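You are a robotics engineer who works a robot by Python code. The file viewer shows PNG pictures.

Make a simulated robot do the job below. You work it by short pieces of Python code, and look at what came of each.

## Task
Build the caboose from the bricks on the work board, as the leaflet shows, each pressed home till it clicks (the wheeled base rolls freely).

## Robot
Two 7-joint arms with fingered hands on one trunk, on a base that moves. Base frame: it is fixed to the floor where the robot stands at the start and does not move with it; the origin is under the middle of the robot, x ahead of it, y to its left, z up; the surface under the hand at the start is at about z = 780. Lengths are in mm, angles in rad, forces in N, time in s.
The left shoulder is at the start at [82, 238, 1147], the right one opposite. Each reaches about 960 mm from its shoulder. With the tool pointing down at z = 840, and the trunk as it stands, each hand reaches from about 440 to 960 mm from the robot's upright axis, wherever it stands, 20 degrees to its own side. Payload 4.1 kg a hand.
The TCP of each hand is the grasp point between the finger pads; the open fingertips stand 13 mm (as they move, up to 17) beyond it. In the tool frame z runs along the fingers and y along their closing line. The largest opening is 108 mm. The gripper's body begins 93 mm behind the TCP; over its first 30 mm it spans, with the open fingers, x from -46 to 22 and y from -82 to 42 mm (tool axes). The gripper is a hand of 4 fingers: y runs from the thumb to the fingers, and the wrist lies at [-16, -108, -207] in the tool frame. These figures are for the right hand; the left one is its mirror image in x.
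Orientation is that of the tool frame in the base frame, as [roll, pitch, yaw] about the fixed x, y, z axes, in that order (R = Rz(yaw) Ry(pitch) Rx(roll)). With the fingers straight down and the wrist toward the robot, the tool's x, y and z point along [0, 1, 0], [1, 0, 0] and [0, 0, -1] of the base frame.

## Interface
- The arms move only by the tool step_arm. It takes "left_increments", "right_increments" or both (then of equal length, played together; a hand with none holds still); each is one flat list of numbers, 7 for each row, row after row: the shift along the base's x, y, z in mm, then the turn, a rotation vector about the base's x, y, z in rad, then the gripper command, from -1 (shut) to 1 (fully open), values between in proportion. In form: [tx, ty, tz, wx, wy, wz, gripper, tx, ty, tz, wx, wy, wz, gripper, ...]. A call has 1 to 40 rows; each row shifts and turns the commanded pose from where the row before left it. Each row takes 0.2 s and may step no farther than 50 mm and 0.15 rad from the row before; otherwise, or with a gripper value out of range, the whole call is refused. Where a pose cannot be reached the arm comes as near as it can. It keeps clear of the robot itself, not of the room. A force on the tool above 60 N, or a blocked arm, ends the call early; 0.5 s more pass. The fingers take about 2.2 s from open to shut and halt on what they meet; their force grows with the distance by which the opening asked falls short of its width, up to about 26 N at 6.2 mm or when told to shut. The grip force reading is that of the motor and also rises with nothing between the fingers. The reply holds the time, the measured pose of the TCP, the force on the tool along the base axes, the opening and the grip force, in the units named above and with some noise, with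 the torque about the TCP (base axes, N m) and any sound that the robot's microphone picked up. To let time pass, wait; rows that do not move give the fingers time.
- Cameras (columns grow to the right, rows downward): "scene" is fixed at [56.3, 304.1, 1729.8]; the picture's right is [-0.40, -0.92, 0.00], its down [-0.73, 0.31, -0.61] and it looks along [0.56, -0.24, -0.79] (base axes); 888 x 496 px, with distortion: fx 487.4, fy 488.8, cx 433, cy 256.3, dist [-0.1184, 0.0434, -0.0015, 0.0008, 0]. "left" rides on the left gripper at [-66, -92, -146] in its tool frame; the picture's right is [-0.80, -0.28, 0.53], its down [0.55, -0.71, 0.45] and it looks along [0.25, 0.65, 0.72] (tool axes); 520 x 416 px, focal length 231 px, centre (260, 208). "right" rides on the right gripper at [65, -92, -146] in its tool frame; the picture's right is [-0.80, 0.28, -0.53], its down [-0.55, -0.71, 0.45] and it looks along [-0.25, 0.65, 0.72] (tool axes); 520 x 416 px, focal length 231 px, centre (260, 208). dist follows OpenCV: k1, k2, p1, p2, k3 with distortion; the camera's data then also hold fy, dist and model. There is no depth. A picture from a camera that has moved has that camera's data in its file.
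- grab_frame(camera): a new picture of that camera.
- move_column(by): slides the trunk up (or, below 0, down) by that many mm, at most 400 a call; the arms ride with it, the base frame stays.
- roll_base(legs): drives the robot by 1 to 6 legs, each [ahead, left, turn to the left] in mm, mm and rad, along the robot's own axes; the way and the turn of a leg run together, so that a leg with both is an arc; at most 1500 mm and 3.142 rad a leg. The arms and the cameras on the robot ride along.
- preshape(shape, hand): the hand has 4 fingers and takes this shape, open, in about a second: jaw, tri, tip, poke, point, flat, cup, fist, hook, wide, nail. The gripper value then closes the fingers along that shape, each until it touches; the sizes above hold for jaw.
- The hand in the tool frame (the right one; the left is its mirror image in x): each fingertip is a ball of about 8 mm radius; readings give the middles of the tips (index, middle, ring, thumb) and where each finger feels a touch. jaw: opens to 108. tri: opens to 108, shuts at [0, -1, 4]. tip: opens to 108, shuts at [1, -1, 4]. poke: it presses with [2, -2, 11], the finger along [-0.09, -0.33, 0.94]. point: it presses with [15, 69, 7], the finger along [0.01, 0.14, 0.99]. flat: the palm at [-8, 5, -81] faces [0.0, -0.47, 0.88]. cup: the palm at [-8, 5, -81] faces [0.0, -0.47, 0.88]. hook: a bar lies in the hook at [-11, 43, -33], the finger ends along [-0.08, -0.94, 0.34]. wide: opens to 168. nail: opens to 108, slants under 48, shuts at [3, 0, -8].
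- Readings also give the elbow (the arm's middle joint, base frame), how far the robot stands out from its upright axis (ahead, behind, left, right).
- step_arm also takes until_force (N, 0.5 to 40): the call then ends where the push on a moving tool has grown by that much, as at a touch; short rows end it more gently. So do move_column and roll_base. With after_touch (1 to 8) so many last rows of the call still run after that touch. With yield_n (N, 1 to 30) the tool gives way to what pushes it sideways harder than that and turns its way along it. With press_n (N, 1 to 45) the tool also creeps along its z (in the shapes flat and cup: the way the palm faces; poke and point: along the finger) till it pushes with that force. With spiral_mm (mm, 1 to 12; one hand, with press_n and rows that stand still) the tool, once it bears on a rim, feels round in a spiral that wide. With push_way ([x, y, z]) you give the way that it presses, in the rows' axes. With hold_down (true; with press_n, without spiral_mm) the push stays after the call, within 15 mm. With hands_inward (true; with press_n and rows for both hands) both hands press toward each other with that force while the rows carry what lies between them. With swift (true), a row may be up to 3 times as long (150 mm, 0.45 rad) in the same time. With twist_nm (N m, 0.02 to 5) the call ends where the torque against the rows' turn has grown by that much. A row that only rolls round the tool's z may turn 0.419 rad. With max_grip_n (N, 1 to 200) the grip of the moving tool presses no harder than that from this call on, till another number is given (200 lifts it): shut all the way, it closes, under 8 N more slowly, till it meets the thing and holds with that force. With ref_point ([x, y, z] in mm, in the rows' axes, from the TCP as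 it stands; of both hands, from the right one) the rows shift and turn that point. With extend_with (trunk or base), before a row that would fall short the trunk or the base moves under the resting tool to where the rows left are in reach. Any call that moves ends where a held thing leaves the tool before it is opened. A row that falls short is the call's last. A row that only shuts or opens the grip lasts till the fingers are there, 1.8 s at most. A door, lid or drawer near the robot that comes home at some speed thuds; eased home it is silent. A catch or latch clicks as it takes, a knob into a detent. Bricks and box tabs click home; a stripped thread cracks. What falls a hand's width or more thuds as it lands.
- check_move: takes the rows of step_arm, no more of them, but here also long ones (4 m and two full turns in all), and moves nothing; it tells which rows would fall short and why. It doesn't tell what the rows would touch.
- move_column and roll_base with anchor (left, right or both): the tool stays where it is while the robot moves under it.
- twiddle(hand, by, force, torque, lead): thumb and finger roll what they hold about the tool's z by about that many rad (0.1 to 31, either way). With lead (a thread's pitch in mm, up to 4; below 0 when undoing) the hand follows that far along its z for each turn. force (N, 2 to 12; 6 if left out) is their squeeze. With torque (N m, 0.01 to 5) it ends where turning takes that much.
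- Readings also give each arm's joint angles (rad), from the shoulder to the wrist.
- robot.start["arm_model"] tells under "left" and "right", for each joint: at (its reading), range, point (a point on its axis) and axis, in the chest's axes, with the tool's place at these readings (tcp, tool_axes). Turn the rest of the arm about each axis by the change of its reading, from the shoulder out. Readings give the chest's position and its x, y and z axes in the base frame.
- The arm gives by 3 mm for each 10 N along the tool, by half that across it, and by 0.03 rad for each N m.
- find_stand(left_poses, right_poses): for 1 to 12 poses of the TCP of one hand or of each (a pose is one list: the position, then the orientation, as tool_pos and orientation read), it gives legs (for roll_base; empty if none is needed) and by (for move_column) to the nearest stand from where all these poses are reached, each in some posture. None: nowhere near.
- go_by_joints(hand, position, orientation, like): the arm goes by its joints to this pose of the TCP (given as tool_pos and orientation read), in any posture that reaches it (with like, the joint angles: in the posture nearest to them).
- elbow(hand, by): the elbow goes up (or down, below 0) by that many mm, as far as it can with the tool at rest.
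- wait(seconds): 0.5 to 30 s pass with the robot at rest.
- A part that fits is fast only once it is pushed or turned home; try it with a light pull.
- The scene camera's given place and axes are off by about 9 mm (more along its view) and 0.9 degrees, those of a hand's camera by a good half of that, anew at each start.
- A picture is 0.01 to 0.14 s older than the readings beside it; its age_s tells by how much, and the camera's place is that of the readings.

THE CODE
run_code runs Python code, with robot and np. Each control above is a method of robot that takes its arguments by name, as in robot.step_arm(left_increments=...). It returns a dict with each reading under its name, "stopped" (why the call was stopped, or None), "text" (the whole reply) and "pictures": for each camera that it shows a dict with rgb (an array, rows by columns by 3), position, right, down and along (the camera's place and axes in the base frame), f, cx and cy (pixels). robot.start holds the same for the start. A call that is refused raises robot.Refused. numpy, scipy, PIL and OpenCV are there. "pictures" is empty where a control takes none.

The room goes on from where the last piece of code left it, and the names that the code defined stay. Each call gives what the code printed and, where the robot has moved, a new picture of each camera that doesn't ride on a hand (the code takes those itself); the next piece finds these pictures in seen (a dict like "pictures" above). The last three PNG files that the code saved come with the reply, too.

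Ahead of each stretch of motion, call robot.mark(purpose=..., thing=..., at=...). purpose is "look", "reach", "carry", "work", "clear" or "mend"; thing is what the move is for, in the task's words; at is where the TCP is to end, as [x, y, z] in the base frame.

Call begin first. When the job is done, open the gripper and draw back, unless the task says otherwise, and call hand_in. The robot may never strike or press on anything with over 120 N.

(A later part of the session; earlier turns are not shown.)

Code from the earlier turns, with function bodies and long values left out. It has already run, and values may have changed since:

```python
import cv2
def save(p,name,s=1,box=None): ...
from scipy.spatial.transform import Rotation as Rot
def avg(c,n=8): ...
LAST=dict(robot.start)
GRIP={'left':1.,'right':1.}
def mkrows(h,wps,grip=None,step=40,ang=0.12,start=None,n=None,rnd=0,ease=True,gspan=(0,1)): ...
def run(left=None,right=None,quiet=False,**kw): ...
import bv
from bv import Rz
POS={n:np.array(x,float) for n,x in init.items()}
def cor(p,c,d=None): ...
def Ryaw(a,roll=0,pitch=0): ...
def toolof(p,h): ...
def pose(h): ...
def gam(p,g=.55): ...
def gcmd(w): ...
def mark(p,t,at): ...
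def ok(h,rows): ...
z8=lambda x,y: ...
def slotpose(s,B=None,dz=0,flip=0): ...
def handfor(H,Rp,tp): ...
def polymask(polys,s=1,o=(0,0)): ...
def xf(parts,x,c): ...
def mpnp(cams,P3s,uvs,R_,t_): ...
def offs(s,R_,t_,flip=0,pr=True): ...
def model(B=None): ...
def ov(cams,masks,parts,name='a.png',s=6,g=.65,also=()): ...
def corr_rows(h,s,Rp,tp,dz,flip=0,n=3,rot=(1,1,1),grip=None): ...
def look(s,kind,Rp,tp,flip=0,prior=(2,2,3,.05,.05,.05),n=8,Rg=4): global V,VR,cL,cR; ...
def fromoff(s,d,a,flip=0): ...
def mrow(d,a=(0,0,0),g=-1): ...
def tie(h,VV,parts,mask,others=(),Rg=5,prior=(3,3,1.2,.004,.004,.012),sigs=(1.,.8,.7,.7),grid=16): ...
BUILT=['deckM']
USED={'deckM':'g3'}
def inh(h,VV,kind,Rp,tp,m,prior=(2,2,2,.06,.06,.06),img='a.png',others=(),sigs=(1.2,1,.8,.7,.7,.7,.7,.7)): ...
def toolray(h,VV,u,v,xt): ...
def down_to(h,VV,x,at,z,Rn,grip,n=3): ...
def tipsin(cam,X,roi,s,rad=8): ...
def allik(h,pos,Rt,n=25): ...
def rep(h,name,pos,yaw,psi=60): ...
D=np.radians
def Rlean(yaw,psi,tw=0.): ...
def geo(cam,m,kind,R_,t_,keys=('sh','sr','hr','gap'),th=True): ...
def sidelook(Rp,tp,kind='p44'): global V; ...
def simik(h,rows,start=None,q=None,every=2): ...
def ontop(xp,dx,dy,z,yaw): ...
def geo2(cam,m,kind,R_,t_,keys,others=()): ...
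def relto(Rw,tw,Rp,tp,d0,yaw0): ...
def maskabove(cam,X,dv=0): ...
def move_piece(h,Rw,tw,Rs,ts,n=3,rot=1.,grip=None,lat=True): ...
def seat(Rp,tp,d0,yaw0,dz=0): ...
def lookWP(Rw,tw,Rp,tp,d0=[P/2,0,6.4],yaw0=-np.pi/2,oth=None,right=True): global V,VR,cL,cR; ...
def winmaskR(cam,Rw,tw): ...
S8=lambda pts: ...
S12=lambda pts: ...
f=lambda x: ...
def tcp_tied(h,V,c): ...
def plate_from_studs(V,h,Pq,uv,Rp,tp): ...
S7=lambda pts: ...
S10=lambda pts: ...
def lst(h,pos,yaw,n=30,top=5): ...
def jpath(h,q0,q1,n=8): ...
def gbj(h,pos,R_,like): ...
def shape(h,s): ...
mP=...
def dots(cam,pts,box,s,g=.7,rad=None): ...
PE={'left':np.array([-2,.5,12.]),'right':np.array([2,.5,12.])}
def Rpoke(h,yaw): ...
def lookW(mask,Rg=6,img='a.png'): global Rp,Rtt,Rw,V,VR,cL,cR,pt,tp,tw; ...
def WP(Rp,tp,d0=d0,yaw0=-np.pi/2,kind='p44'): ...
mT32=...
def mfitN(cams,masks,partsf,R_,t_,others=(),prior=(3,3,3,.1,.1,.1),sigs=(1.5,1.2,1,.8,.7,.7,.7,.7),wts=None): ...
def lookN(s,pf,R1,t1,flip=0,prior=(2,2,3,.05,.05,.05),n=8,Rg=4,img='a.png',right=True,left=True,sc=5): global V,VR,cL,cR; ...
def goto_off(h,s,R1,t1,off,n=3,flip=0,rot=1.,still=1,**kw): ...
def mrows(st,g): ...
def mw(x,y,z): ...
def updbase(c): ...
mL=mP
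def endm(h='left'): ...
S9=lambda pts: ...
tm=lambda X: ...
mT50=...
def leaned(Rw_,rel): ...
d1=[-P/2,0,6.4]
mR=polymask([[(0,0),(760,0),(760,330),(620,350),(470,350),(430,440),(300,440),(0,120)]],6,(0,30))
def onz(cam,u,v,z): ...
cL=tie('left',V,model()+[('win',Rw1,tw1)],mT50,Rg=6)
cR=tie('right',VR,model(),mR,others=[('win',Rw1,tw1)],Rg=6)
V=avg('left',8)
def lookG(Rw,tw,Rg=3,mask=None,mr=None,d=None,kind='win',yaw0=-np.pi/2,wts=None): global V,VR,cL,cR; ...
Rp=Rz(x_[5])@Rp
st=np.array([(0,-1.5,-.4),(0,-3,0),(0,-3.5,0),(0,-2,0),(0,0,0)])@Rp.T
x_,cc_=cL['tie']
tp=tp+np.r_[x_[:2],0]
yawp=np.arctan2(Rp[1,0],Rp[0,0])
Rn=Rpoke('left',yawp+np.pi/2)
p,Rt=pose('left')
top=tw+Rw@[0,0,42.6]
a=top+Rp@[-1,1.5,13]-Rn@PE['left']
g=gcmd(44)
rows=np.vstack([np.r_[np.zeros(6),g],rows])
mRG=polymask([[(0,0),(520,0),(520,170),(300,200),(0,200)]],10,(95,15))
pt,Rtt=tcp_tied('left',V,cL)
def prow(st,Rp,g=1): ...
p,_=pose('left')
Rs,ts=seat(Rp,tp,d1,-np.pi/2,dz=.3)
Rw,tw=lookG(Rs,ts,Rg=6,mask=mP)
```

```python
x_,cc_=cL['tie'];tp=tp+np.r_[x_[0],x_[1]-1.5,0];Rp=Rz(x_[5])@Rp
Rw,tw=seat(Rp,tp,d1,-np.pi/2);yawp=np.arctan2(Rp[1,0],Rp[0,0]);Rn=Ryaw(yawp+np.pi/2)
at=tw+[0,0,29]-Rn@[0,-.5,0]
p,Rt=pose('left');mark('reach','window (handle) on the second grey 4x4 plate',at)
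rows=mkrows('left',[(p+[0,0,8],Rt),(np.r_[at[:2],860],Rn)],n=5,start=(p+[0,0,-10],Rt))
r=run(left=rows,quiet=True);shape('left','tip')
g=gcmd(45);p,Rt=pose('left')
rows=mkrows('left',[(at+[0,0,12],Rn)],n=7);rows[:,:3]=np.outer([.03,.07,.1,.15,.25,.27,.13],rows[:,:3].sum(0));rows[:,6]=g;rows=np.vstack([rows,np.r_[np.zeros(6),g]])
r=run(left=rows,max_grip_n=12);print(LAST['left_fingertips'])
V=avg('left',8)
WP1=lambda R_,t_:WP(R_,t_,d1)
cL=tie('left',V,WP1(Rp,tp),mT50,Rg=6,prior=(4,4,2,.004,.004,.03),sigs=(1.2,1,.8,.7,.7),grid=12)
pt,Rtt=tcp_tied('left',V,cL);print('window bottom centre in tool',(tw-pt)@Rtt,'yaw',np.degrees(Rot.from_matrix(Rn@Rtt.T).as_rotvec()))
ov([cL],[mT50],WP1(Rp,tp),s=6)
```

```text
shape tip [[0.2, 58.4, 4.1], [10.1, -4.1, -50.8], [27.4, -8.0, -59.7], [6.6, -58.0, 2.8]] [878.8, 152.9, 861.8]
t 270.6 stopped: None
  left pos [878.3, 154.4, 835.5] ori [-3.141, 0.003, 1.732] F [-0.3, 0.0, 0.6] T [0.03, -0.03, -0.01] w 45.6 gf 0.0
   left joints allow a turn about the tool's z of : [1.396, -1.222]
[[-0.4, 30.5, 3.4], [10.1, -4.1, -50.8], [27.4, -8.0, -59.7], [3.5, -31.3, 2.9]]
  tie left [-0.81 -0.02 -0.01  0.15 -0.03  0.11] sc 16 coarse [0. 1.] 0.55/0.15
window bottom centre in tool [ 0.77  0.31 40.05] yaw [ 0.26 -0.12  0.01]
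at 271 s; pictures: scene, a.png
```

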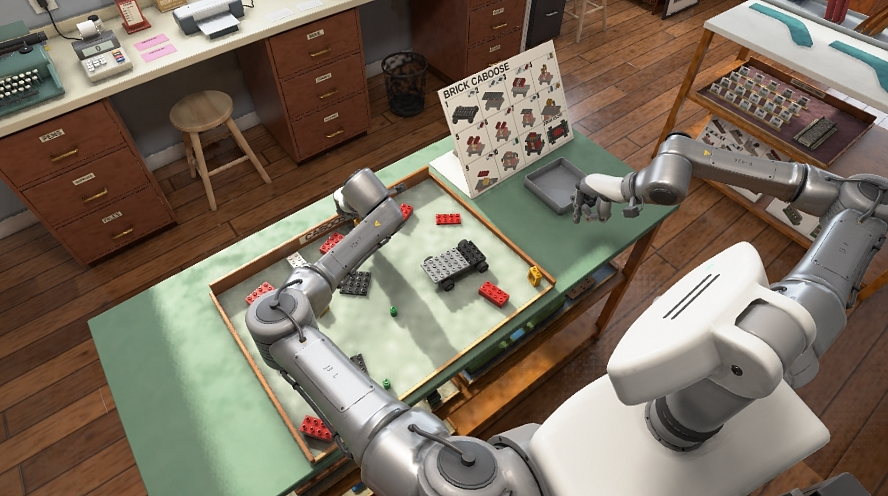

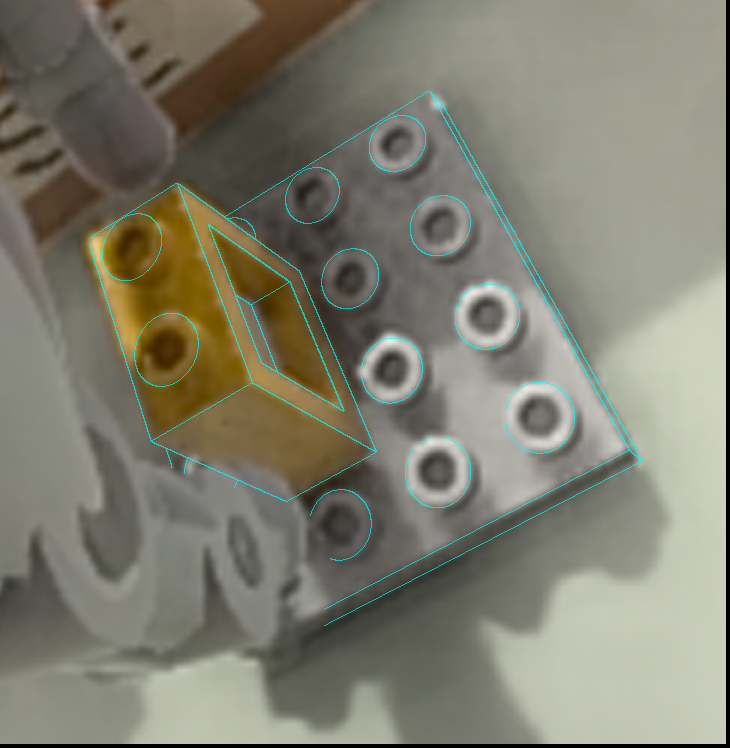

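```python
dv=Rtt@((tw-pt)@Rtt-np.array([.2,-.3,28.5]))
r=run(left=[np.r_[dv*.55,0,0,0,gcmd(42)],np.r_[dv*.45,0,0,0,gcmd(39)],[0,0,0,0,0,0,-1],[0,0,0,0,0,0,-1]],max_grip_n=7);print(LAST['left_fingertips'])
V=avg('left',8)
c=cor(V,'left');R1,t1=mfitN([c],[mT32],WP1,Rp,tp+[-.8,0,0],prior=(3,3,1,.03,.03,.05))
p,Rt=toolof(V,'left');H=(Rt.T@R1,(t1-p)@Rt);print(H[1],Rot.from_matrix(R1).as_euler('xyz',degrees=True))
ov([c],[mT32],WP1(R1,t1),s=6)
Rs,ts=slotpose('deckR',dz=14);ts=ts+Rz(POS['base'][2])@[1,0,0]
a,Ra=handfor(H,Rs,ts)
rows=mkrows('left',[(p+[-4,0,48],Rt),(np.r_[(p[:2]+a[:2])/2,a[2]+16],Rt),(a+[12,4,10],Ra),(a,Ra)],step=32,ang=.1,rnd=1);rows=np.vstack([rows,[0,0,0,0,0,0,-1]])
print(a,rows[:,:3].round(0).tolist(),ok('left',rows));simik('left',rows,every=0)
```

```text
t 272.7 stopped: None
  left pos [878.6, 156.0, 826.1] ori [-3.141, 0.003, 1.732] F [0.0, -0.5, 0.2] T [0.0, 0.01, 0.0] w 27.0 gf 7.3
   left_mean force : [-0.13, 0.22, 0.42]
   left_touch : [[-0.7, 17.4, 3.5], None, None, [1.2, -14.9, 3.9]]
   right_mean force : [-0.03, -0.33, 0.27]
   left joints allow a turn about the tool's z of : [1.396, -1.222]
[[0.4, 22.8, 3.5], [8.7, -4.3, -57.9], [26.9, -6.8, -66.1], [0.6, -20.6, 2.3]]
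  mfit d [ 1.64  1.18  0.28 -0.06 -0.11 -0.33] sd [0.08 0.06 0.13 0.15 0.14 0.09] sc [17] last 0.02
[-8.22  1.57 35.96] [  0.1   -0.07 -81.  ]
[688.04 -62.39 871.44] [[-2.0, 0.0, 20.0], [-7.0, -6.0, 20.0], [-15.0, -18.0, 10.0], [-20.0, -24.0, 3.0], [-20.0, -24.0, 3.0], [-20.0, -24.0, 3.0], [-19.0, -24.0, 1.0], [-19.0, -24.0, -1.0], [-19.0, -24.0, -1.0], [-19.0, -24.0, -2.0], [-17.0, -18.0, -4.0], [-13.0, -8.0, -7.0], [0.0, 0.0, 0.0]] True
  end q [ 1.27  0.4  -1.31  1.85  0.68 -1.72  1.78] margin 0.29 max step 0.07
at 273 s; pictures: scene, a.png
```

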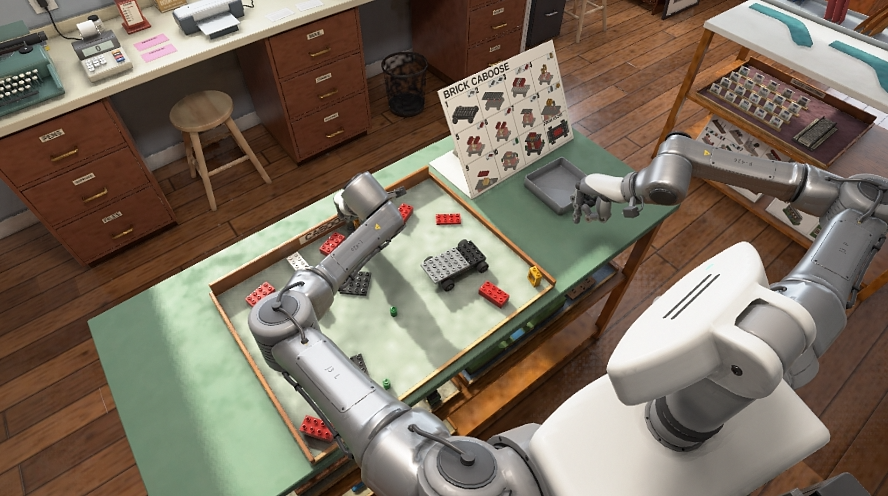

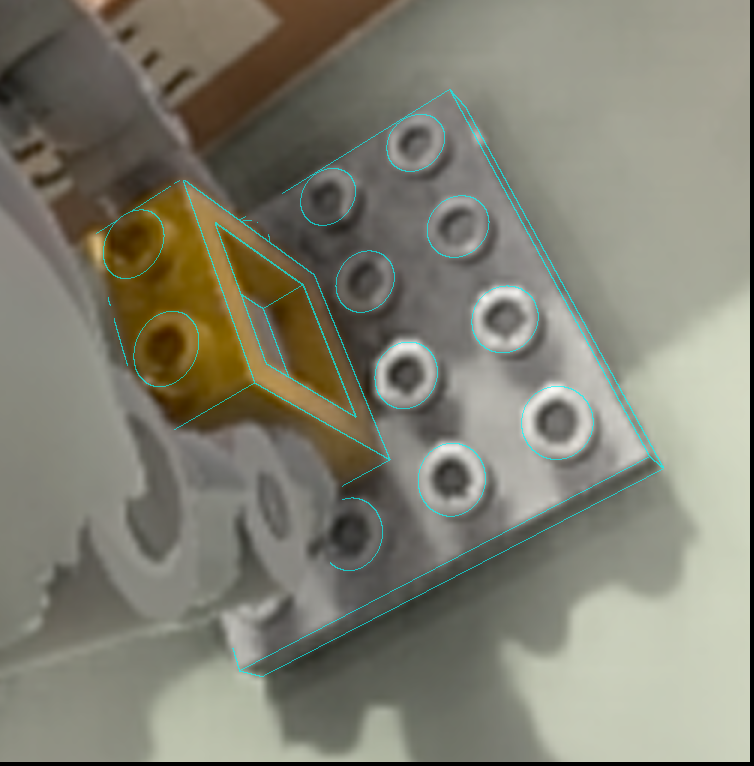

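```python
mark('carry','second grey 4x4 plate to the right end of the base',a)
r=run(left=rows);print(LAST['left_fingertips'])
V=avg('left',8);VR=avg('right',8)
save(gam(V,.7),'a.png',2);save(gam(VR,.7),'b.png',5,(0,30,200,190))
```

```text
t 275.8 stopped: None
  left pos [689.0, -60.9, 873.6] ori [-3.141, 0.003, 1.732] F [0.7, -0.4, 0.8] T [0.01, -0.04, 0.0] w 28.3 gf 6.6
   left_touch : [[-1.2, 16.0, 4.3], None, None, [0.7, -15.0, 3.9]]
   left joints allow a turn about the tool's z of : [4.363, -1.396]
[[-0.5, 21.0, 4.2], [9.6, -3.4, -63.1], [27.3, -4.9, -70.8], [0.6, -20.6, 2.3]]
at 276 s; pictures: scene, a.png, b.png
```

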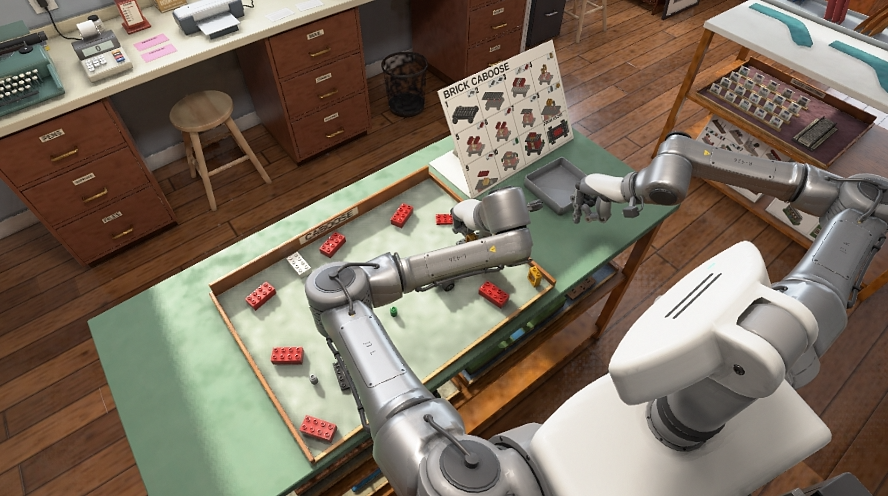

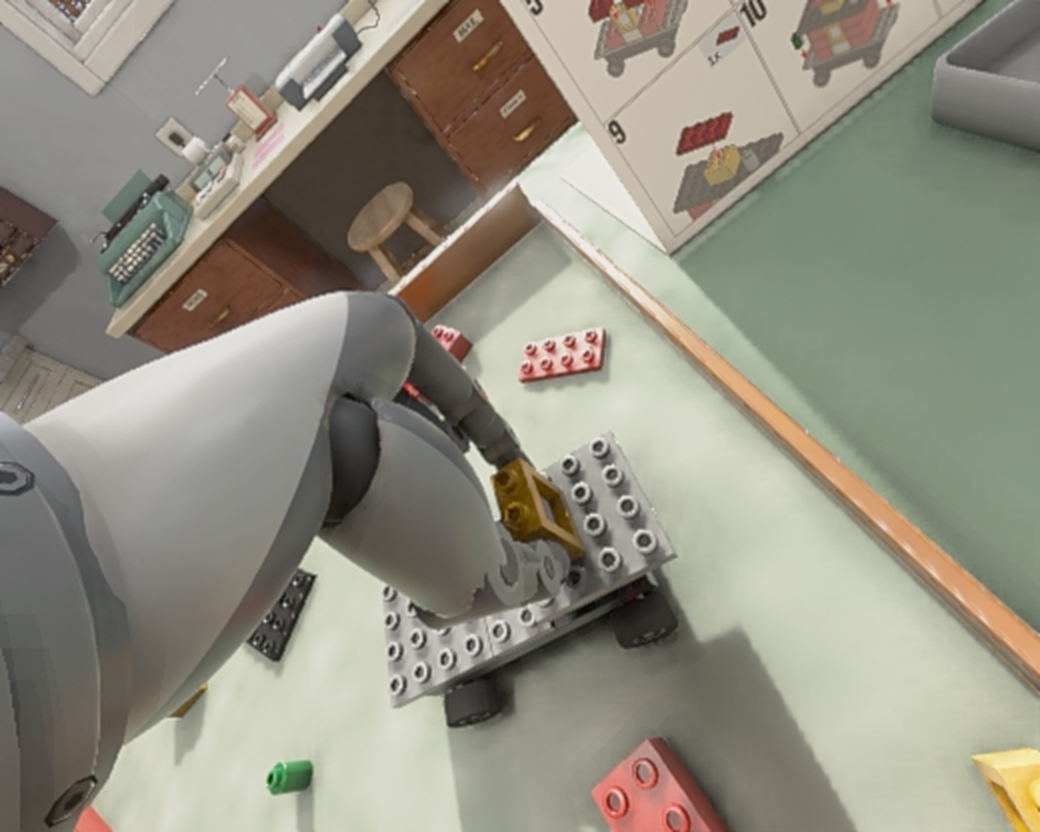

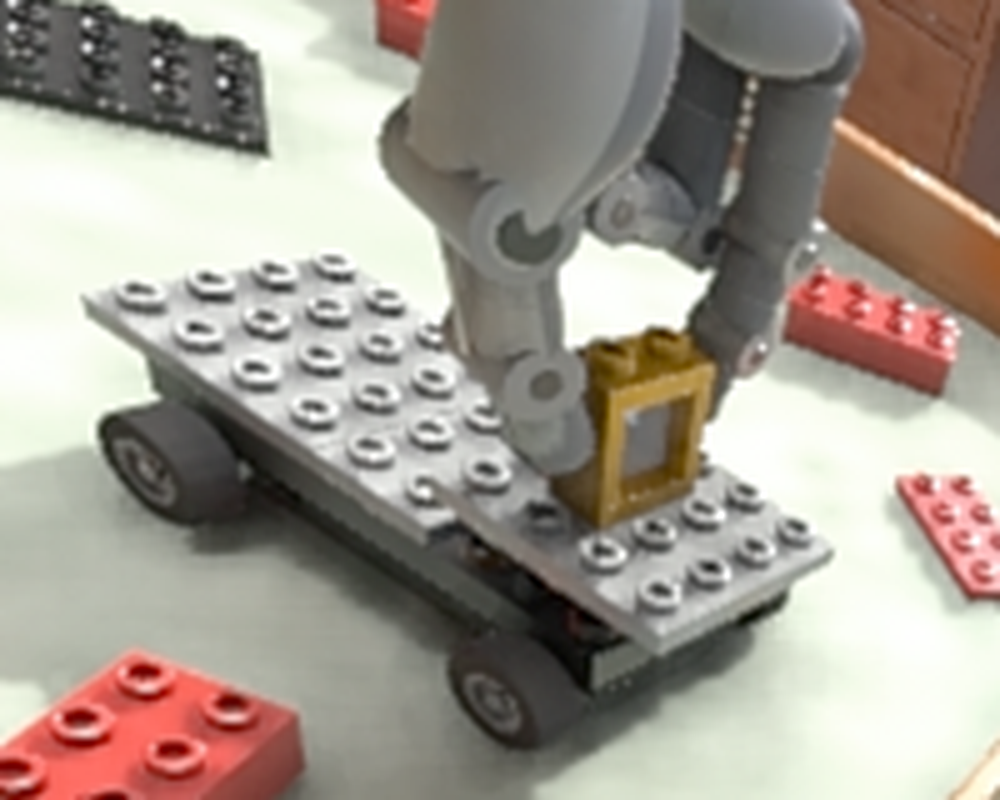

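```python
def handballs(h,tips=None):
    tips=np.array(LAST[h+'_fingertips'] if tips is None else tips,float);s=1 if h=='left' else -1;C=[]
    poke=LAST[h+'_shape']=='poke'
    for i,x0 in enumerate((-8,10,28)):
        t=tips[i];m=np.array([s*x0,42,-92.])
        if t[2]>-30:
            ch=[(t,9.5),(t+[0,11,-12],10),(t+[0,19,-44],11),(m,13)] if not poke else [(t,9.5),(t+[0,10,-10],10),(t+[0,22,-38],11),(m,13)]
        else: ch=[(t,10),(np.array([t[0],14,-42]),11),(np.array([t[0],36,-50]),12),(m,13)]
        C.append(ch)
    t=tips[3]
    C.append([(t,10.5),(t+[0,-11,-14],11),(np.array([t[0]+2*s,t[1]*.5-36,-46]),16),(np.array([s*8,-45,-95.]),28)] if t[2]>-30 else [(t,10.5),(np.array([t[0],-22,-28]),11),(np.array([t[0]+4*s,-48,-42]),17),(np.array([s*8,-45,-95.]),28)])
    C.append([(np.array([s*12,5,-115.]),42),(np.array([s*12,-70,-170.]),45)])
    B=[]
    for ch in C:
        for (a,ra),(b,rb) in zip(ch[:-1],ch[1:]):
            for u in np.linspace(0,1,8): B.append((a+(b-a)*u,ra+(rb-ra)*u))
    return B
def handmask(cam,h,p,Rt,behind=None):
    m=np.zeros(cam['rgb'].shape[:2],np.uint8)
    for c,r_ in handballs(h):
        X=p+Rt@c;dd=(X-cam['position'])@cam['along']
        if dd<30: continue
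        u=bv.proj(cam,X)[0];cv2.circle(m,(int(round(u[0])),int(round(u[1]))),int(np.ceil(r_*cam['f']/dd*np.sqrt(np.linalg.norm(X-cam['position'])/dd))),1,-1)
    return m
def ownmask(h,VV):
    m=handmask(cor(VV,h),h,*toolof(VV,h));m|=MBODY[h];return m
MBODY={'left':polymask([[(0,420),(330,290),(415,300),(415,370),(470,440),(500,530),(470,615),(420,615),(320,555),(130,740),(90,832),(0,832)]],2),'right':polymask([[(1040,345),(740,265),(650,290),(640,380),(560,480),(530,600),(545,665),(660,680),(780,560),(1040,800)]],2)}
def lookA(s,pf,R1,t1,flip=0,prior=(2,2,3,.05,.05,.05),n=8,Rg=5,img='a.png',use=('left','right'),sc=5,mOwn=None,holder='left',sigs=(1.5,1.2,1,.8,.7,.7,.7,.7)):
    global V,VR,cL,cR,mL,mR
    V=avg('left',n);VR=avg('right',n);pl=toolof(V,'left');pr=toolof(VR,'right')
    mL=(ownmask('left',V) if mOwn is None or holder!='left' else mOwn)|handmask(cor(V,'left'),'right',*pr)
    mR=(ownmask('right',VR) if mOwn is None or holder!='right' else mOwn)|handmask(cor(VR,'right'),'left',*pl)
    cams=[];ms=[];oth=pf(R1,t1) if pf else []
    if 'left' in use: cL=tie('left',V,model(),mL,others=oth,Rg=Rg);cams.append(cL);ms.append(mL)
    if 'right' in use: cR=tie('right',VR,model(),mR,others=oth,Rg=Rg);cams.append(cR);ms.append(mR)
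    if pf is None:
        if img: ov(cams,ms,model(),s=sc,name=img)
        return
    R1,t1=mfitN(cams,ms,pf,R1,t1,others=model(),prior=prior,sigs=sigs);offs(s,R1,t1,flip)
    if img: ov(cams,ms,pf(R1,t1),also=model(),s=sc,name=img)
    return R1,t1
p,Rt=toolof(V,'left');R1,t1=Rt@H[0],p+Rt@H[1]
mTip=polymask([[(0,420),(330,290),(420,300),(490,390),(525,455),(495,470),(500,525),(520,544),(552,540),(570,565),(560,598),(480,618),(430,632),(320,560),(130,740),(90,832),(0,832)]],2)
R1,t1=lookA('deckR',WP1,R1,t1,mOwn=mTip)
print(H[1],(t1-tcp_tied('left',V,cL)[0])@tcp_tied('left',V,cL)[1])
```

```text
tie left [ 1.03  0.69 -0.43  0.01 -0.23 -0.15] sc 17 coarse [ 0. -1.] 0.54/0.23
  tie right [ 0.45  4.51 -0.28  0.4   0.06  0.1 ] sc 20 coarse [-2. -2.] 0.58/0.26
  mfit d [-1.81 -0.86  1.3   0.58  0.77 -0.38] sd [0.05 0.05 0.07 0.12 0.11 0.07] sc [21, 26] last 0.02
  off deckR model xyz [ 2.12 -1.35 16.31] rot deg [-0.59  0.68 -0.39]
[-8.22  1.57 35.96] [-8.26  0.55 35.08]
at 276 s; pictures: a.png
```

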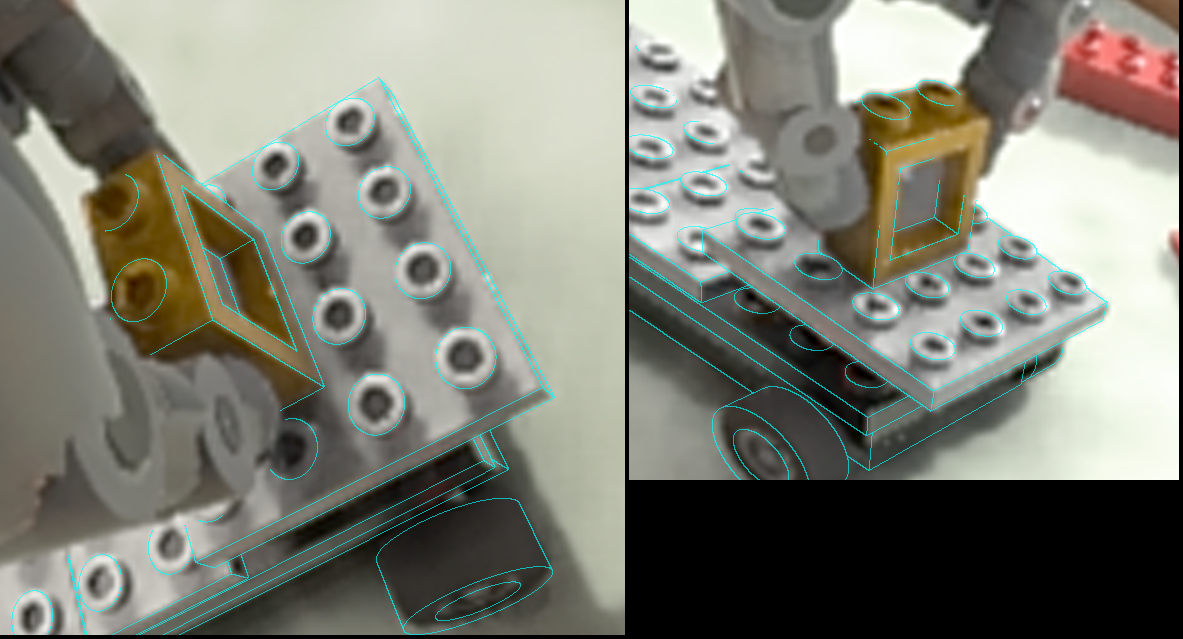

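```python
Rs,ts=goto_off('left','deckR',R1,t1,[.7,0,5.8],n=4)
R1,t1=lookA('deckR',WP1,Rs,ts,mOwn=mTip,sc=4)
```

```text
t 277.3 stopped: None
  left pos [690.1, -58.0, 861.6] ori [3.135, 0.005, 1.733] F [0.2, -0.2, -0.7] T [-0.02, 0.01, -0.03] w 28.1 gf 7.3
   left_touch : [[-1.3, 16.4, 4.1], None, None, [0.8, -15.1, 3.1]]
   left joints allow a turn about the tool's z of : [4.363, -1.396]
  tie left [ 0.62  1.62 -0.77  0.06  0.28 -0.1 ] sc 17 coarse [-1.  0.] 0.57/0.24
  tie right [ 0.3   4.22 -0.07  0.28 -0.02 -0.06] sc 21 coarse [-2. -2.] 0.59/0.26
  mfit d [ 0.98  0.68 -1.66  0.6  -0.32 -0.36] sd [0.05 0.05 0.07 0.12 0.11 0.07] sc [21, 27] last 0.02
  off deckR model xyz [0.18 1.08 4.14] rot deg [ 0.41  0.54 -0.36]
at 277 s; pictures: scene, a.png
```

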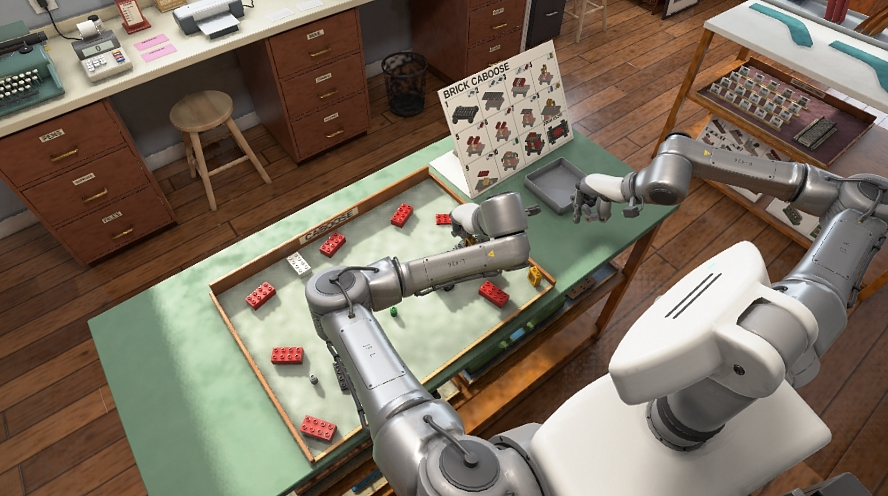

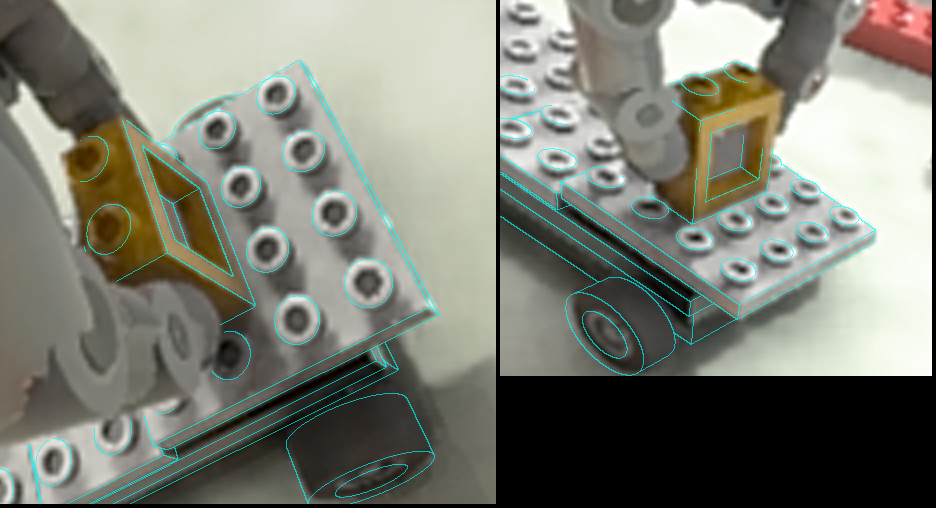

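```python
rows=mrows([(-.1,-1,-.3),(0,0,-1),(0,0,-1.2)],-1);rows[0,5]=D(.35)
r=run(left=rows,until_force=4)
Rs,ts=slotpose('deckR',dz=3.3)
R1,t1=lookA('deckR',WP1,Rs,ts,mOwn=mTip,img=None)
```

```text
t 278.7 stopped: stopped in row 3 (left hand): the force on the tool changed by as much as was asked; the commanded pose now lies on the row's line, as far along as the tool got
  left pos [689.6, -60.0, 860.4] ori [3.13, 0.008, 1.743] F [0.1, -0.2, 1.9] T [0.01, 0.03, -0.03] w 28.1 gf 7.5
   left_touch : [[-1.1, 16.4, 4.0], None, None, [0.4, -15.4, 3.1]]
   left joints allow a turn about the tool's z of : [4.363, -1.396]
   stopped in row 3 (left hand) : the force on the tool changed by as much as was asked; the commanded pose now lies on the row's line, as far along as the tool got
  tie left [ 0.27  1.81 -0.26  0.12  0.27 -0.07] sc 17 coarse [-1.  0.] 0.52/0.24
  tie right [ 0.5   3.52 -0.14  0.26 -0.04 -0.06] sc 22 coarse [-2. -2.] 0.53/0.27
  mfit d [ 0.51  0.25 -0.47 -0.06 -0.66 -0.01] sd [0.05 0.05 0.08 0.12 0.11 0.07] sc [21, 26] last 0.01
  off deckR model xyz [-0.17  0.54  2.83] rot deg [ 0.64 -0.16 -0.01]
at 279 s; pictures: scene
```

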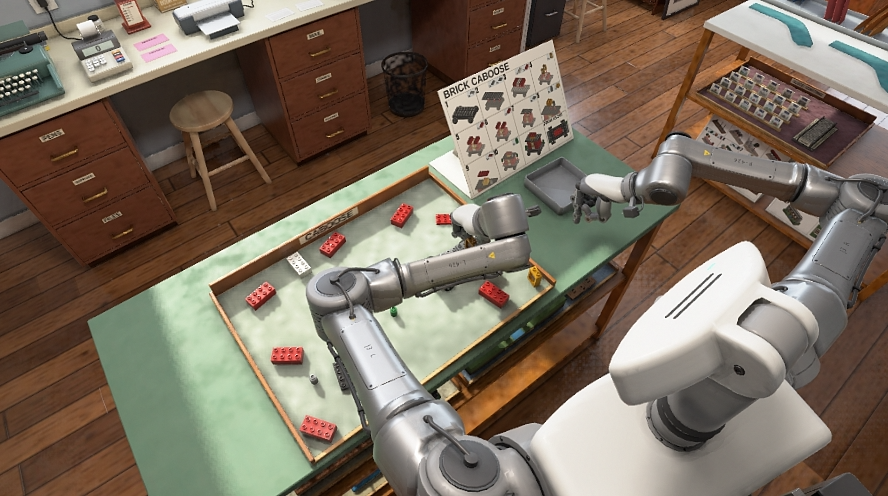

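```python
updbase(cL);yb=POS['base'][2]
p,Rt=pose('left');Rn=Rpoke('left',yb+np.pi/2)
a=mw(39.5,1.5,3+49+12)-Rn@PE['left'];g=gcmd(46)
mark('clear','second grey 4x4 plate on the base',a)
rows=mkrows('left',[(p+[0,0,26],Rt),(a,Rn)],n=6);rows[:,6]=g
rows=np.vstack([np.r_[np.zeros(6),g],rows]);print(rows[:,:3].round(1).tolist())
r=run(left=rows,quiet=True);shape('left','poke')
Rs,ts=slotpose('deckR',dz=3.2)
R1,t1=lookA('deckR',WP1,Rs,ts,mOwn=mP,sc=4);e=endm()
```

```text
base [683.58 -20.3 ] -81.2
[[0.0, 0.0, 0.0], [0.0, 0.0, 15.2], [-0.3, 0.4, 12.4], [-0.5, 0.6, 2.6], [-0.5, 0.6, 2.6], [-0.5, 0.6, 2.6], [-0.2, 0.3, 1.2]]
  shape poke [[-1.5, 5.8, 4.6], [9.6, -3.6, -48.5], [27.6, -7.1, -55.6], [-6.8, -1.1, -44.1]] [685.1, -57.6, 896.0]
  tie left [ 1.1  -1.05 -0.38  0.07  0.16 -0.07] sc 16 coarse [ 1. -1.] 0.64/0.24
  tie right [ 0.35  2.09 -0.33  0.33  0.09 -0.  ] sc 22 coarse [-1. -1.] 0.60/0.29
  mfit d [ 0.47  0.09 -0.25 -0.13 -0.35  0.03] sd [0.06 0.04 0.07 0.09 0.08 0.07] sc [24, 25] last 0.01
  off deckR model xyz [-0.02  0.48  2.95] rot deg [ 0.33 -0.19  0.03]
  finger end in model [39.55 -0.21 63.34]
at 283 s; pictures: scene, a.png
```

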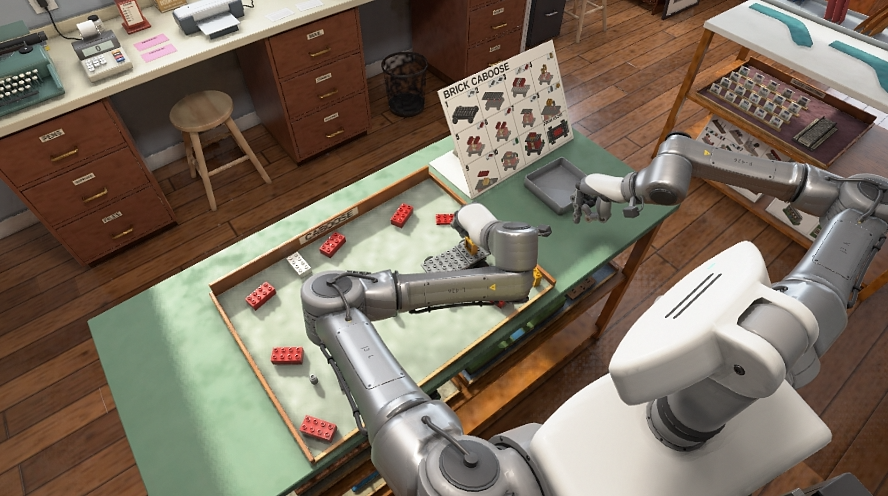

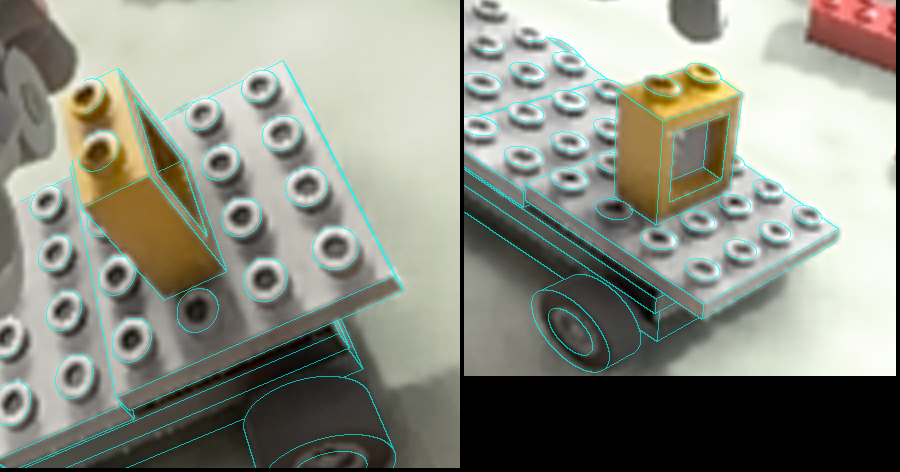

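```python
p,_=pose('left');mark('work','second grey 4x4 plate onto the base',p+[0,0,-15])
r=run(left=mrows([(.3,2,-6),(0,0,-4.5)],1))
r=run(left=mrows([(0,0,0),(0,0,0),(0,.7,0),(0,.7,0),(0,.6,0),(0,0,0),(0,0,0),(0,0,0)],1),press_n=45,push_way=[0,0,-1])
Rs,ts=slotpose('deckR',dz=1)
R1,t1=lookA('deckR',WP1,Rs,ts,mOwn=mP,sc=4,Rg=7);e=endm()
```

```text
t 284.0 stopped: None
  left pos [687.7, -60.4, 886.3] ori [2.808, 0.092, 1.71] F [0.5, 0.3, 1.3] T [-0.03, -0.02, 0.03] w 0.0 gf 0.0
   left_touch : [[-1.2, 4.7, 12.2], None, None, None]
   left joints allow a turn about the tool's z of : [4.189, -0.873]
t 286.1 stopped: None
  left pos [687.5, -60.3, 882.2] ori [2.781, 0.103, 1.706] F [-4.9, -1.1, 42.3] T [0.03, -0.24, -0.01] w 0.0 gf 0.0
   left_mean force : [-3.4, -0.6, 43.88]
   left_touch : [[0.7, 2.9, 10.5], None, None, None]
   right_mean force : [0.23, 0.09, 0.0]
   left joints allow a turn about the tool's z of : [4.363, -1.047]
   heard : click
  tie left [ 0.54 -1.31 -0.59  0.07  0.19 -0.01] sc 14 coarse [ 2. -1.] 0.60/0.24
  tie right [ 1.17  0.37 -0.78  0.41 -0.03 -0.02] sc 17 coarse [1. 0.] 0.55/0.28
  mfit d [ 0.17  0.02 -1.26  0.01  0.12  0.04] sd [0.06 0.04 0.06 0.08 0.08 0.06] sc [22, 23] last 0.04
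  off deckR model xyz [ 0.    0.17 -0.26] rot deg [-0.12  0.03  0.04]
  finger end in model [42.37  1.04 49.12]
at 286 s; pictures: scene, a.png
```

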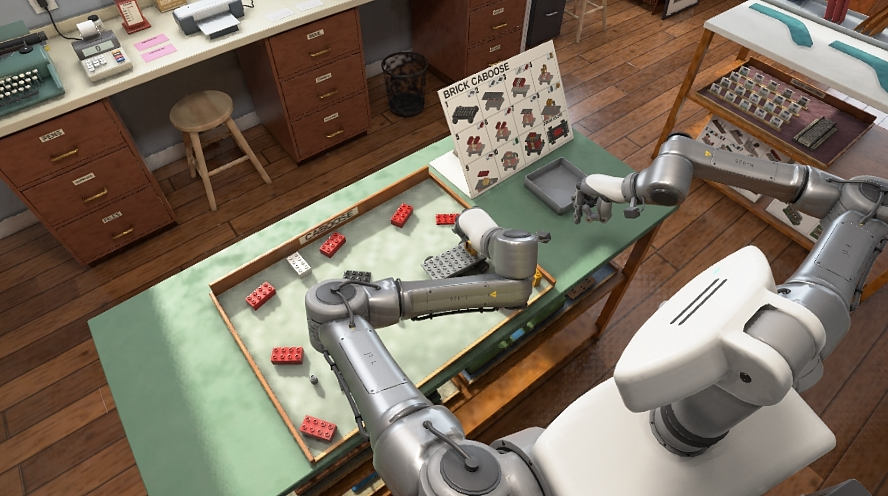

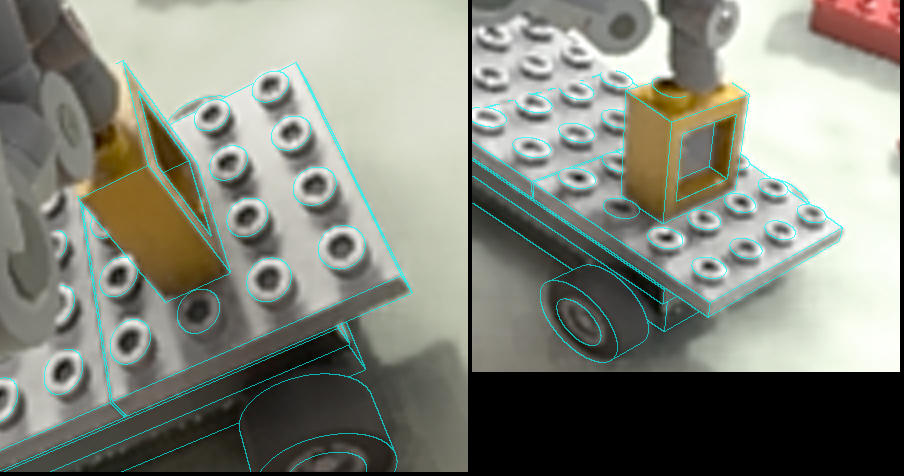

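```python
BUILT.append('deckR');USED['deckR']='g1'
updbase(cL);yb=POS['base'][2];Bm=Rz(yb)
Rw,tw=WP1(*slotpose('deckR'))[1][1:];Wd=[('win',Rw,tw)]
shape('right','tip')
p,Rt=pose('left');RnL=Rpoke('left',yb);aL=mw(-9,-8,10.6+11)-RnL@PE['left']
Rm=Rpoke('left',yb+D(35))
rowsL=mkrows('left',[(p+[0,0,13],Rt),(mw(-5,-6,62)-Rm@PE['left'],Rm),(aL,RnL)],start=(p+[0,0,-23],Rt),step=18,ang=.14,rnd=0);print(len(rowsL));simik('left',rowsL,every=0,start=(p+[0,0,-23],Rt))
RnR=Ryaw(yb+np.pi/2);aR=tw+[0,0,28+11]
pR,RtR=pose('right')
rowsR=mkrows('right',[(aR+Bm@[45,0,32],RnR),(aR+[0,0,12],RnR),(aR,RnR)],step=28,rnd=1,grip=gcmd(48),gspan=(0,.5));print(len(rowsR));simik('right',rowsR,every=0)
def pair(rowsL,rowsR,dl=0,dr=0,tail=1):
    gl0,gr0=GRIP['left'],GRIP['right'];z=lambda n,g:np.tile(np.r_[np.zeros(6),g],(n,1))
    A=np.vstack([z(dl,gl0),rowsL]);B=np.vstack([z(dr,gr0),rowsR]);n=max(len(A),len(B))+tail
    return np.vstack([A,z(n-len(A),A[-1,6])]),np.vstack([B,z(n-len(B),B[-1,6])])
def ok2(A,B): return robot.check_move(left_increments=[float(x) for x in A.ravel()],right_increments=[float(x) for x in B.ravel()])['text'].split('left fingertips')[0]
A,B=pair(rowsL,rowsR,dr=8);print(len(A),ok2(A,B));print(A[:,:3].round().tolist())
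```

```text
base [684.11 -21.61] -81.2
  shape tip [[0.0, 60.0, 3.1], [-10.8, -3.6, -50.8], [-27.2, -7.4, -59.1], [-6.5, -57.1, 3.0]] [611.6, -289.1, 920.8]
15
  end q [ 1.54  0.81 -2.03  1.65  0.39  0.37  1.12] margin 0.54 max step 0.20
11
  end q [ 1.13  0.74 -0.98  1.78 -2.34  1.4  -2.12] margin 0.53 max step 0.10
20 every row is in reach

[[0.0, 0.0, 9.0], [0.0, 0.0, 17.0], [-1.0, 3.0, 10.0], [-2.0, 7.0, 0.0], [-2.0, 7.0, 0.0], [-2.0, 7.0, 0.0], [-2.0, 7.0, 0.0], [-2.0, 7.0, 0.0], [-2.0, 7.0, 0.0], [-1.0, 6.0, -1.0], [0.0, 1.0, -9.0], [0.0, 1.0, -9.0], [0.0, 1.0, -9.0], [0.0, 1.0, -9.0], [0.0, 0.0, -4.0], [0.0, 0.0, 0.0], [0.0, 0.0, 0.0], [0.0, 0.0, 0.0], [0.0, 0.0, 0.0], [0.0, 0.0, 0.0]]
at 287 s; pictures: scene
```

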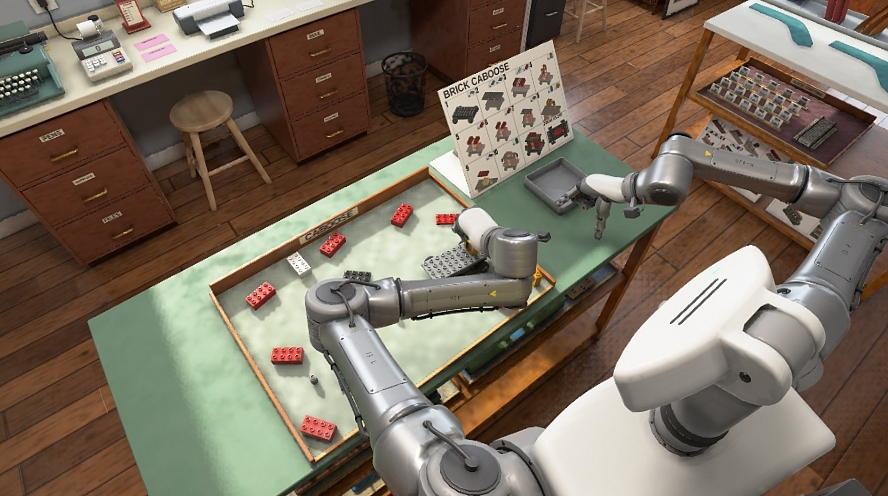

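```python
mark('reach','window (handle) on the deck; the car is to be held',aR)
r=run(left=A,right=B,max_grip_n=12);print(LAST['left_joint angles'],LAST['right_fingertips'])
V=avg('left',8);VR=avg('right',8);pl=toolof(V,'left');pr=toolof(VR,'right')
def look2(extra=(),Rg=6,s=3,img='a.png'):
    global V,VR,cL,cR,mL,mR
    V=avg('left',8);VR=avg('right',8);pl=toolof(V,'left');pr=toolof(VR,'right')
    mL=ownmask('left',V)|handmask(cor(V,'left'),'right',*pr);mR=ownmask('right',VR)|handmask(cor(VR,'right'),'left',*pl)
    cL=tie('left',V,model()+list(extra),mL,Rg=Rg);cR=tie('right',VR,model()+list(extra),mR,Rg=Rg)
    if img: ov([cL,cR],[mL,mR],model()+list(extra),s=s,name=img)
look2(Wd);e=endm('left')
ptR,RttR=tcp_tied('right',VR,cR);print('window in right tool',(tw-ptR)@RttR,np.degrees(Rot.from_matrix(RnR@RttR.T).as_rotvec()))
```

```text
t 292.0 stopped: None
  left pos [678.0, -5.0, 856.8] ori [2.823, 0.081, 0.14] F [0.0, -0.1, -0.2] T [0.01, 0.03, 0.02] w 0.0 gf 0.1
  right pos [694.4, -61.2, 864.9] ori [-3.137, 0.0, 1.729] F [0.3, 1.3, -0.2] T [0.04, 0.02, -0.02] w 49.3 gf 0.1
   left joints allow a turn about the tool's z of : [3.142, -1.571]
   right joints allow a turn about the tool's z of : [5.411, -0.698]
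[1.63, 0.808, -2.114, 1.724, 0.595, 0.333, 0.953] [[-0.4, 32.3, 5.4], [-10.8, -3.6, -50.8], [-27.2, -6.4, -60.4], [-3.0, -33.1, 3.0]]
  tie left [ 0.17 -1.05 -0.51 -0.13  0.06 -0.11] sc 25 coarse [ 0. -1.] 0.61/0.26
  tie right [-0.29  2.16  0.92  0.03  0.08 -0.13] sc 27 coarse [-2. -2.] 0.52/0.22
  finger end in model [-12.96  -6.78  23.95]
window in right tool [ 2.17 -3.06 35.55] [ 0.14 -0.14 -0.28]
at 292 s; pictures: scene, a.png
```

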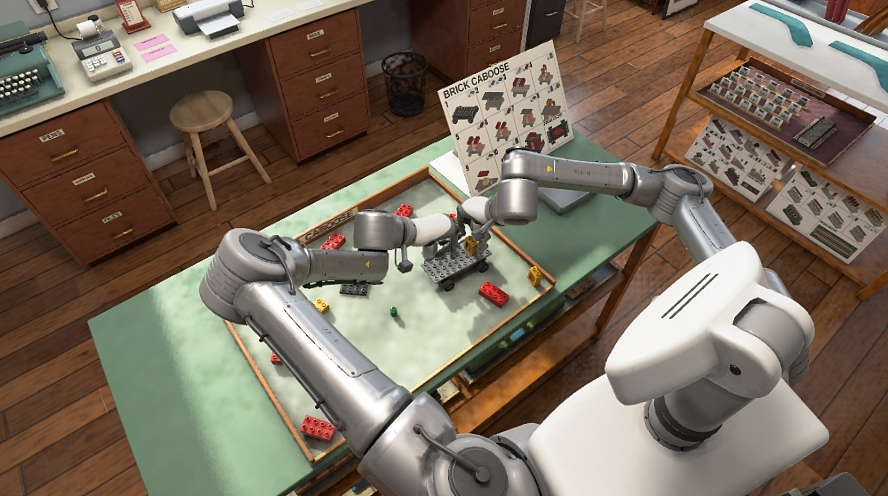

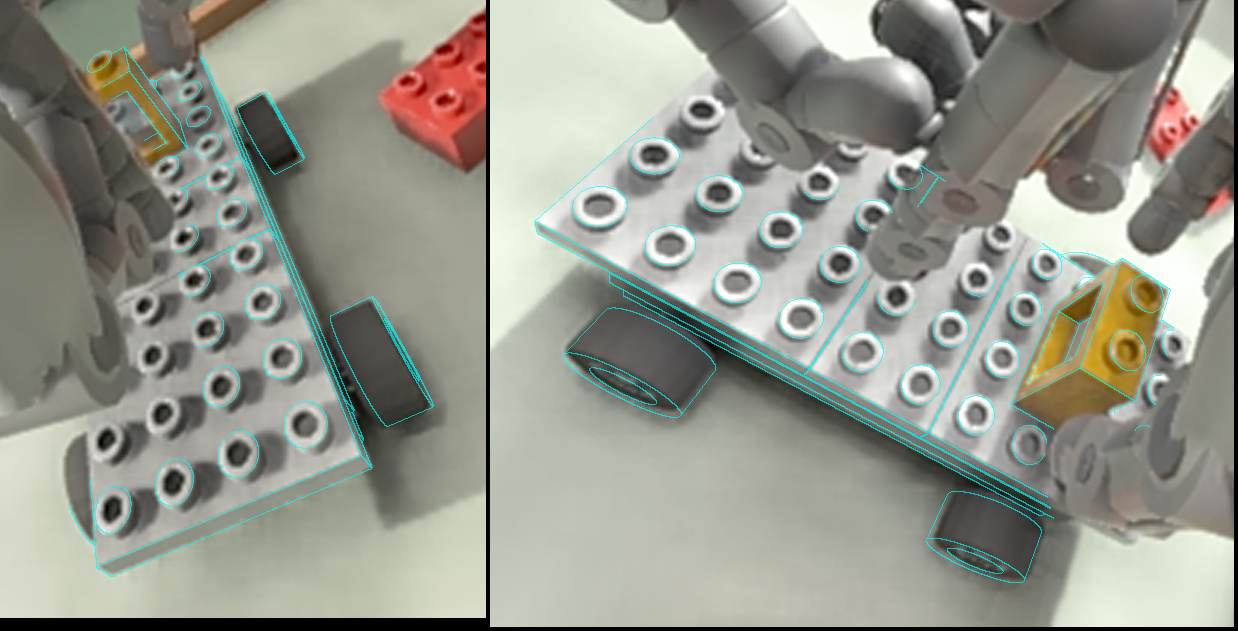

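```python
dv=RttR@((tw-ptR)@RttR-np.array([0,-.4,29]))
B=np.array([np.r_[dv*.6,0,0,0,gcmd(46)],np.r_[dv*.4,0,0,0,gcmd(42)],np.r_[0,0,0,0,0,0,gcmd(42)]])
A=mrows([(3.5,-1,-5),(1,-.2,-4.5),(0,0,-3)],1)
mark('work','car, held down while the window is pulled off',aL+[0,0,-11])
r=run(left=A,right=B)
look2(Wd,img=None);e=endm('left')
```

```text
t 293.2 stopped: None
  left pos [679.2, -10.8, 845.4] ori [2.823, 0.081, 0.14] F [0.5, -0.1, 0.4] T [-0.01, -0.03, 0.0] w 0.0 gf 0.1
  right pos [690.1, -58.9, 858.3] ori [-3.137, 0.0, 1.729] F [0.3, 0.6, 0.1] T [-0.01, 0.01, -0.03] w 40.8 gf 0.1
   left joints allow a turn about the tool's z of : [3.142, -1.571]
   right joints allow a turn about the tool's z of : [5.411, -0.698]
  tie left [-0.38 -1.57  0.03 -0.06 -0.02 -0.03] sc 22 coarse [ 0. -2.] 0.58/0.27
  tie right [ 0.24  1.3   0.38 -0.07  0.1  -0.27] sc 23 coarse [-1. -2.] 0.57/0.24
  finger end in model [-8.3  -8.29 11.91]
at 293 s; pictures: scene
```

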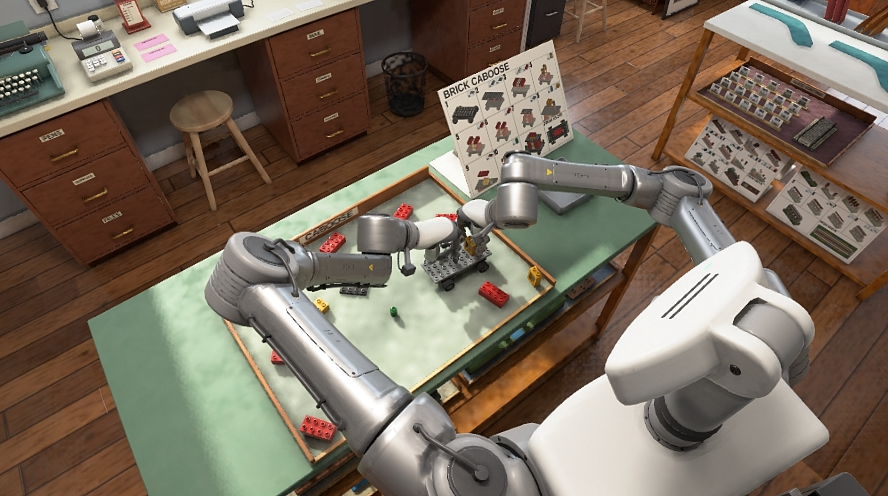

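```python
r=run(left=mrows([(0,0,0)]*6,1),press_n=20,push_way=[0,0,-1],hold_down=True)
look2(Wd,Rg=7);e=endm('left')
ptR,RttR=tcp_tied('right',VR,cR);print('window in right tool',(tw-ptR)@RttR,np.degrees(Rot.from_matrix(RnR@RttR.T).as_rotvec()),LAST['right_fingertips'])
```

```text
t 294.9 stopped: None
  left pos [678.8, -11.3, 844.5] ori [2.815, 0.082, 0.135] F [-0.7, -0.8, 20.9] T [-0.17, 0.04, -0.02] w 0.0 gf 0.1
   left_mean force : [-1.31, -0.34, 17.32]
   left_still pressing with : 20
   left_touch : [[-1.9, 4.4, 10.6], None, None, None]
   right_mean force : [-0.12, 0.08, -0.23]
   left joints allow a turn about the tool's z of : [3.142, -1.571]
  tie left [ 1.64 -6.08  0.29  0.29  0.34 -0.05] sc 35 coarse [-1. -5.] 0.35/0.21
  tie right [ 0.43 -0.17  1.23  0.06 -0.25  0.  ] sc 23 coarse [ 1. -1.] 0.59/0.24
  finger end in model [-11.69  -9.69  10.15]
window in right tool [-2.2   1.66 30.48] [ 0.15 -0.47 -0.26] [[0.4, 27.7, 4.2], [-9.3, -4.1, -50.9], [-27.0, -8.0, -59.8], [-2.1, -28.5, 2.2]]
at 295 s; pictures: scene, a.png
```

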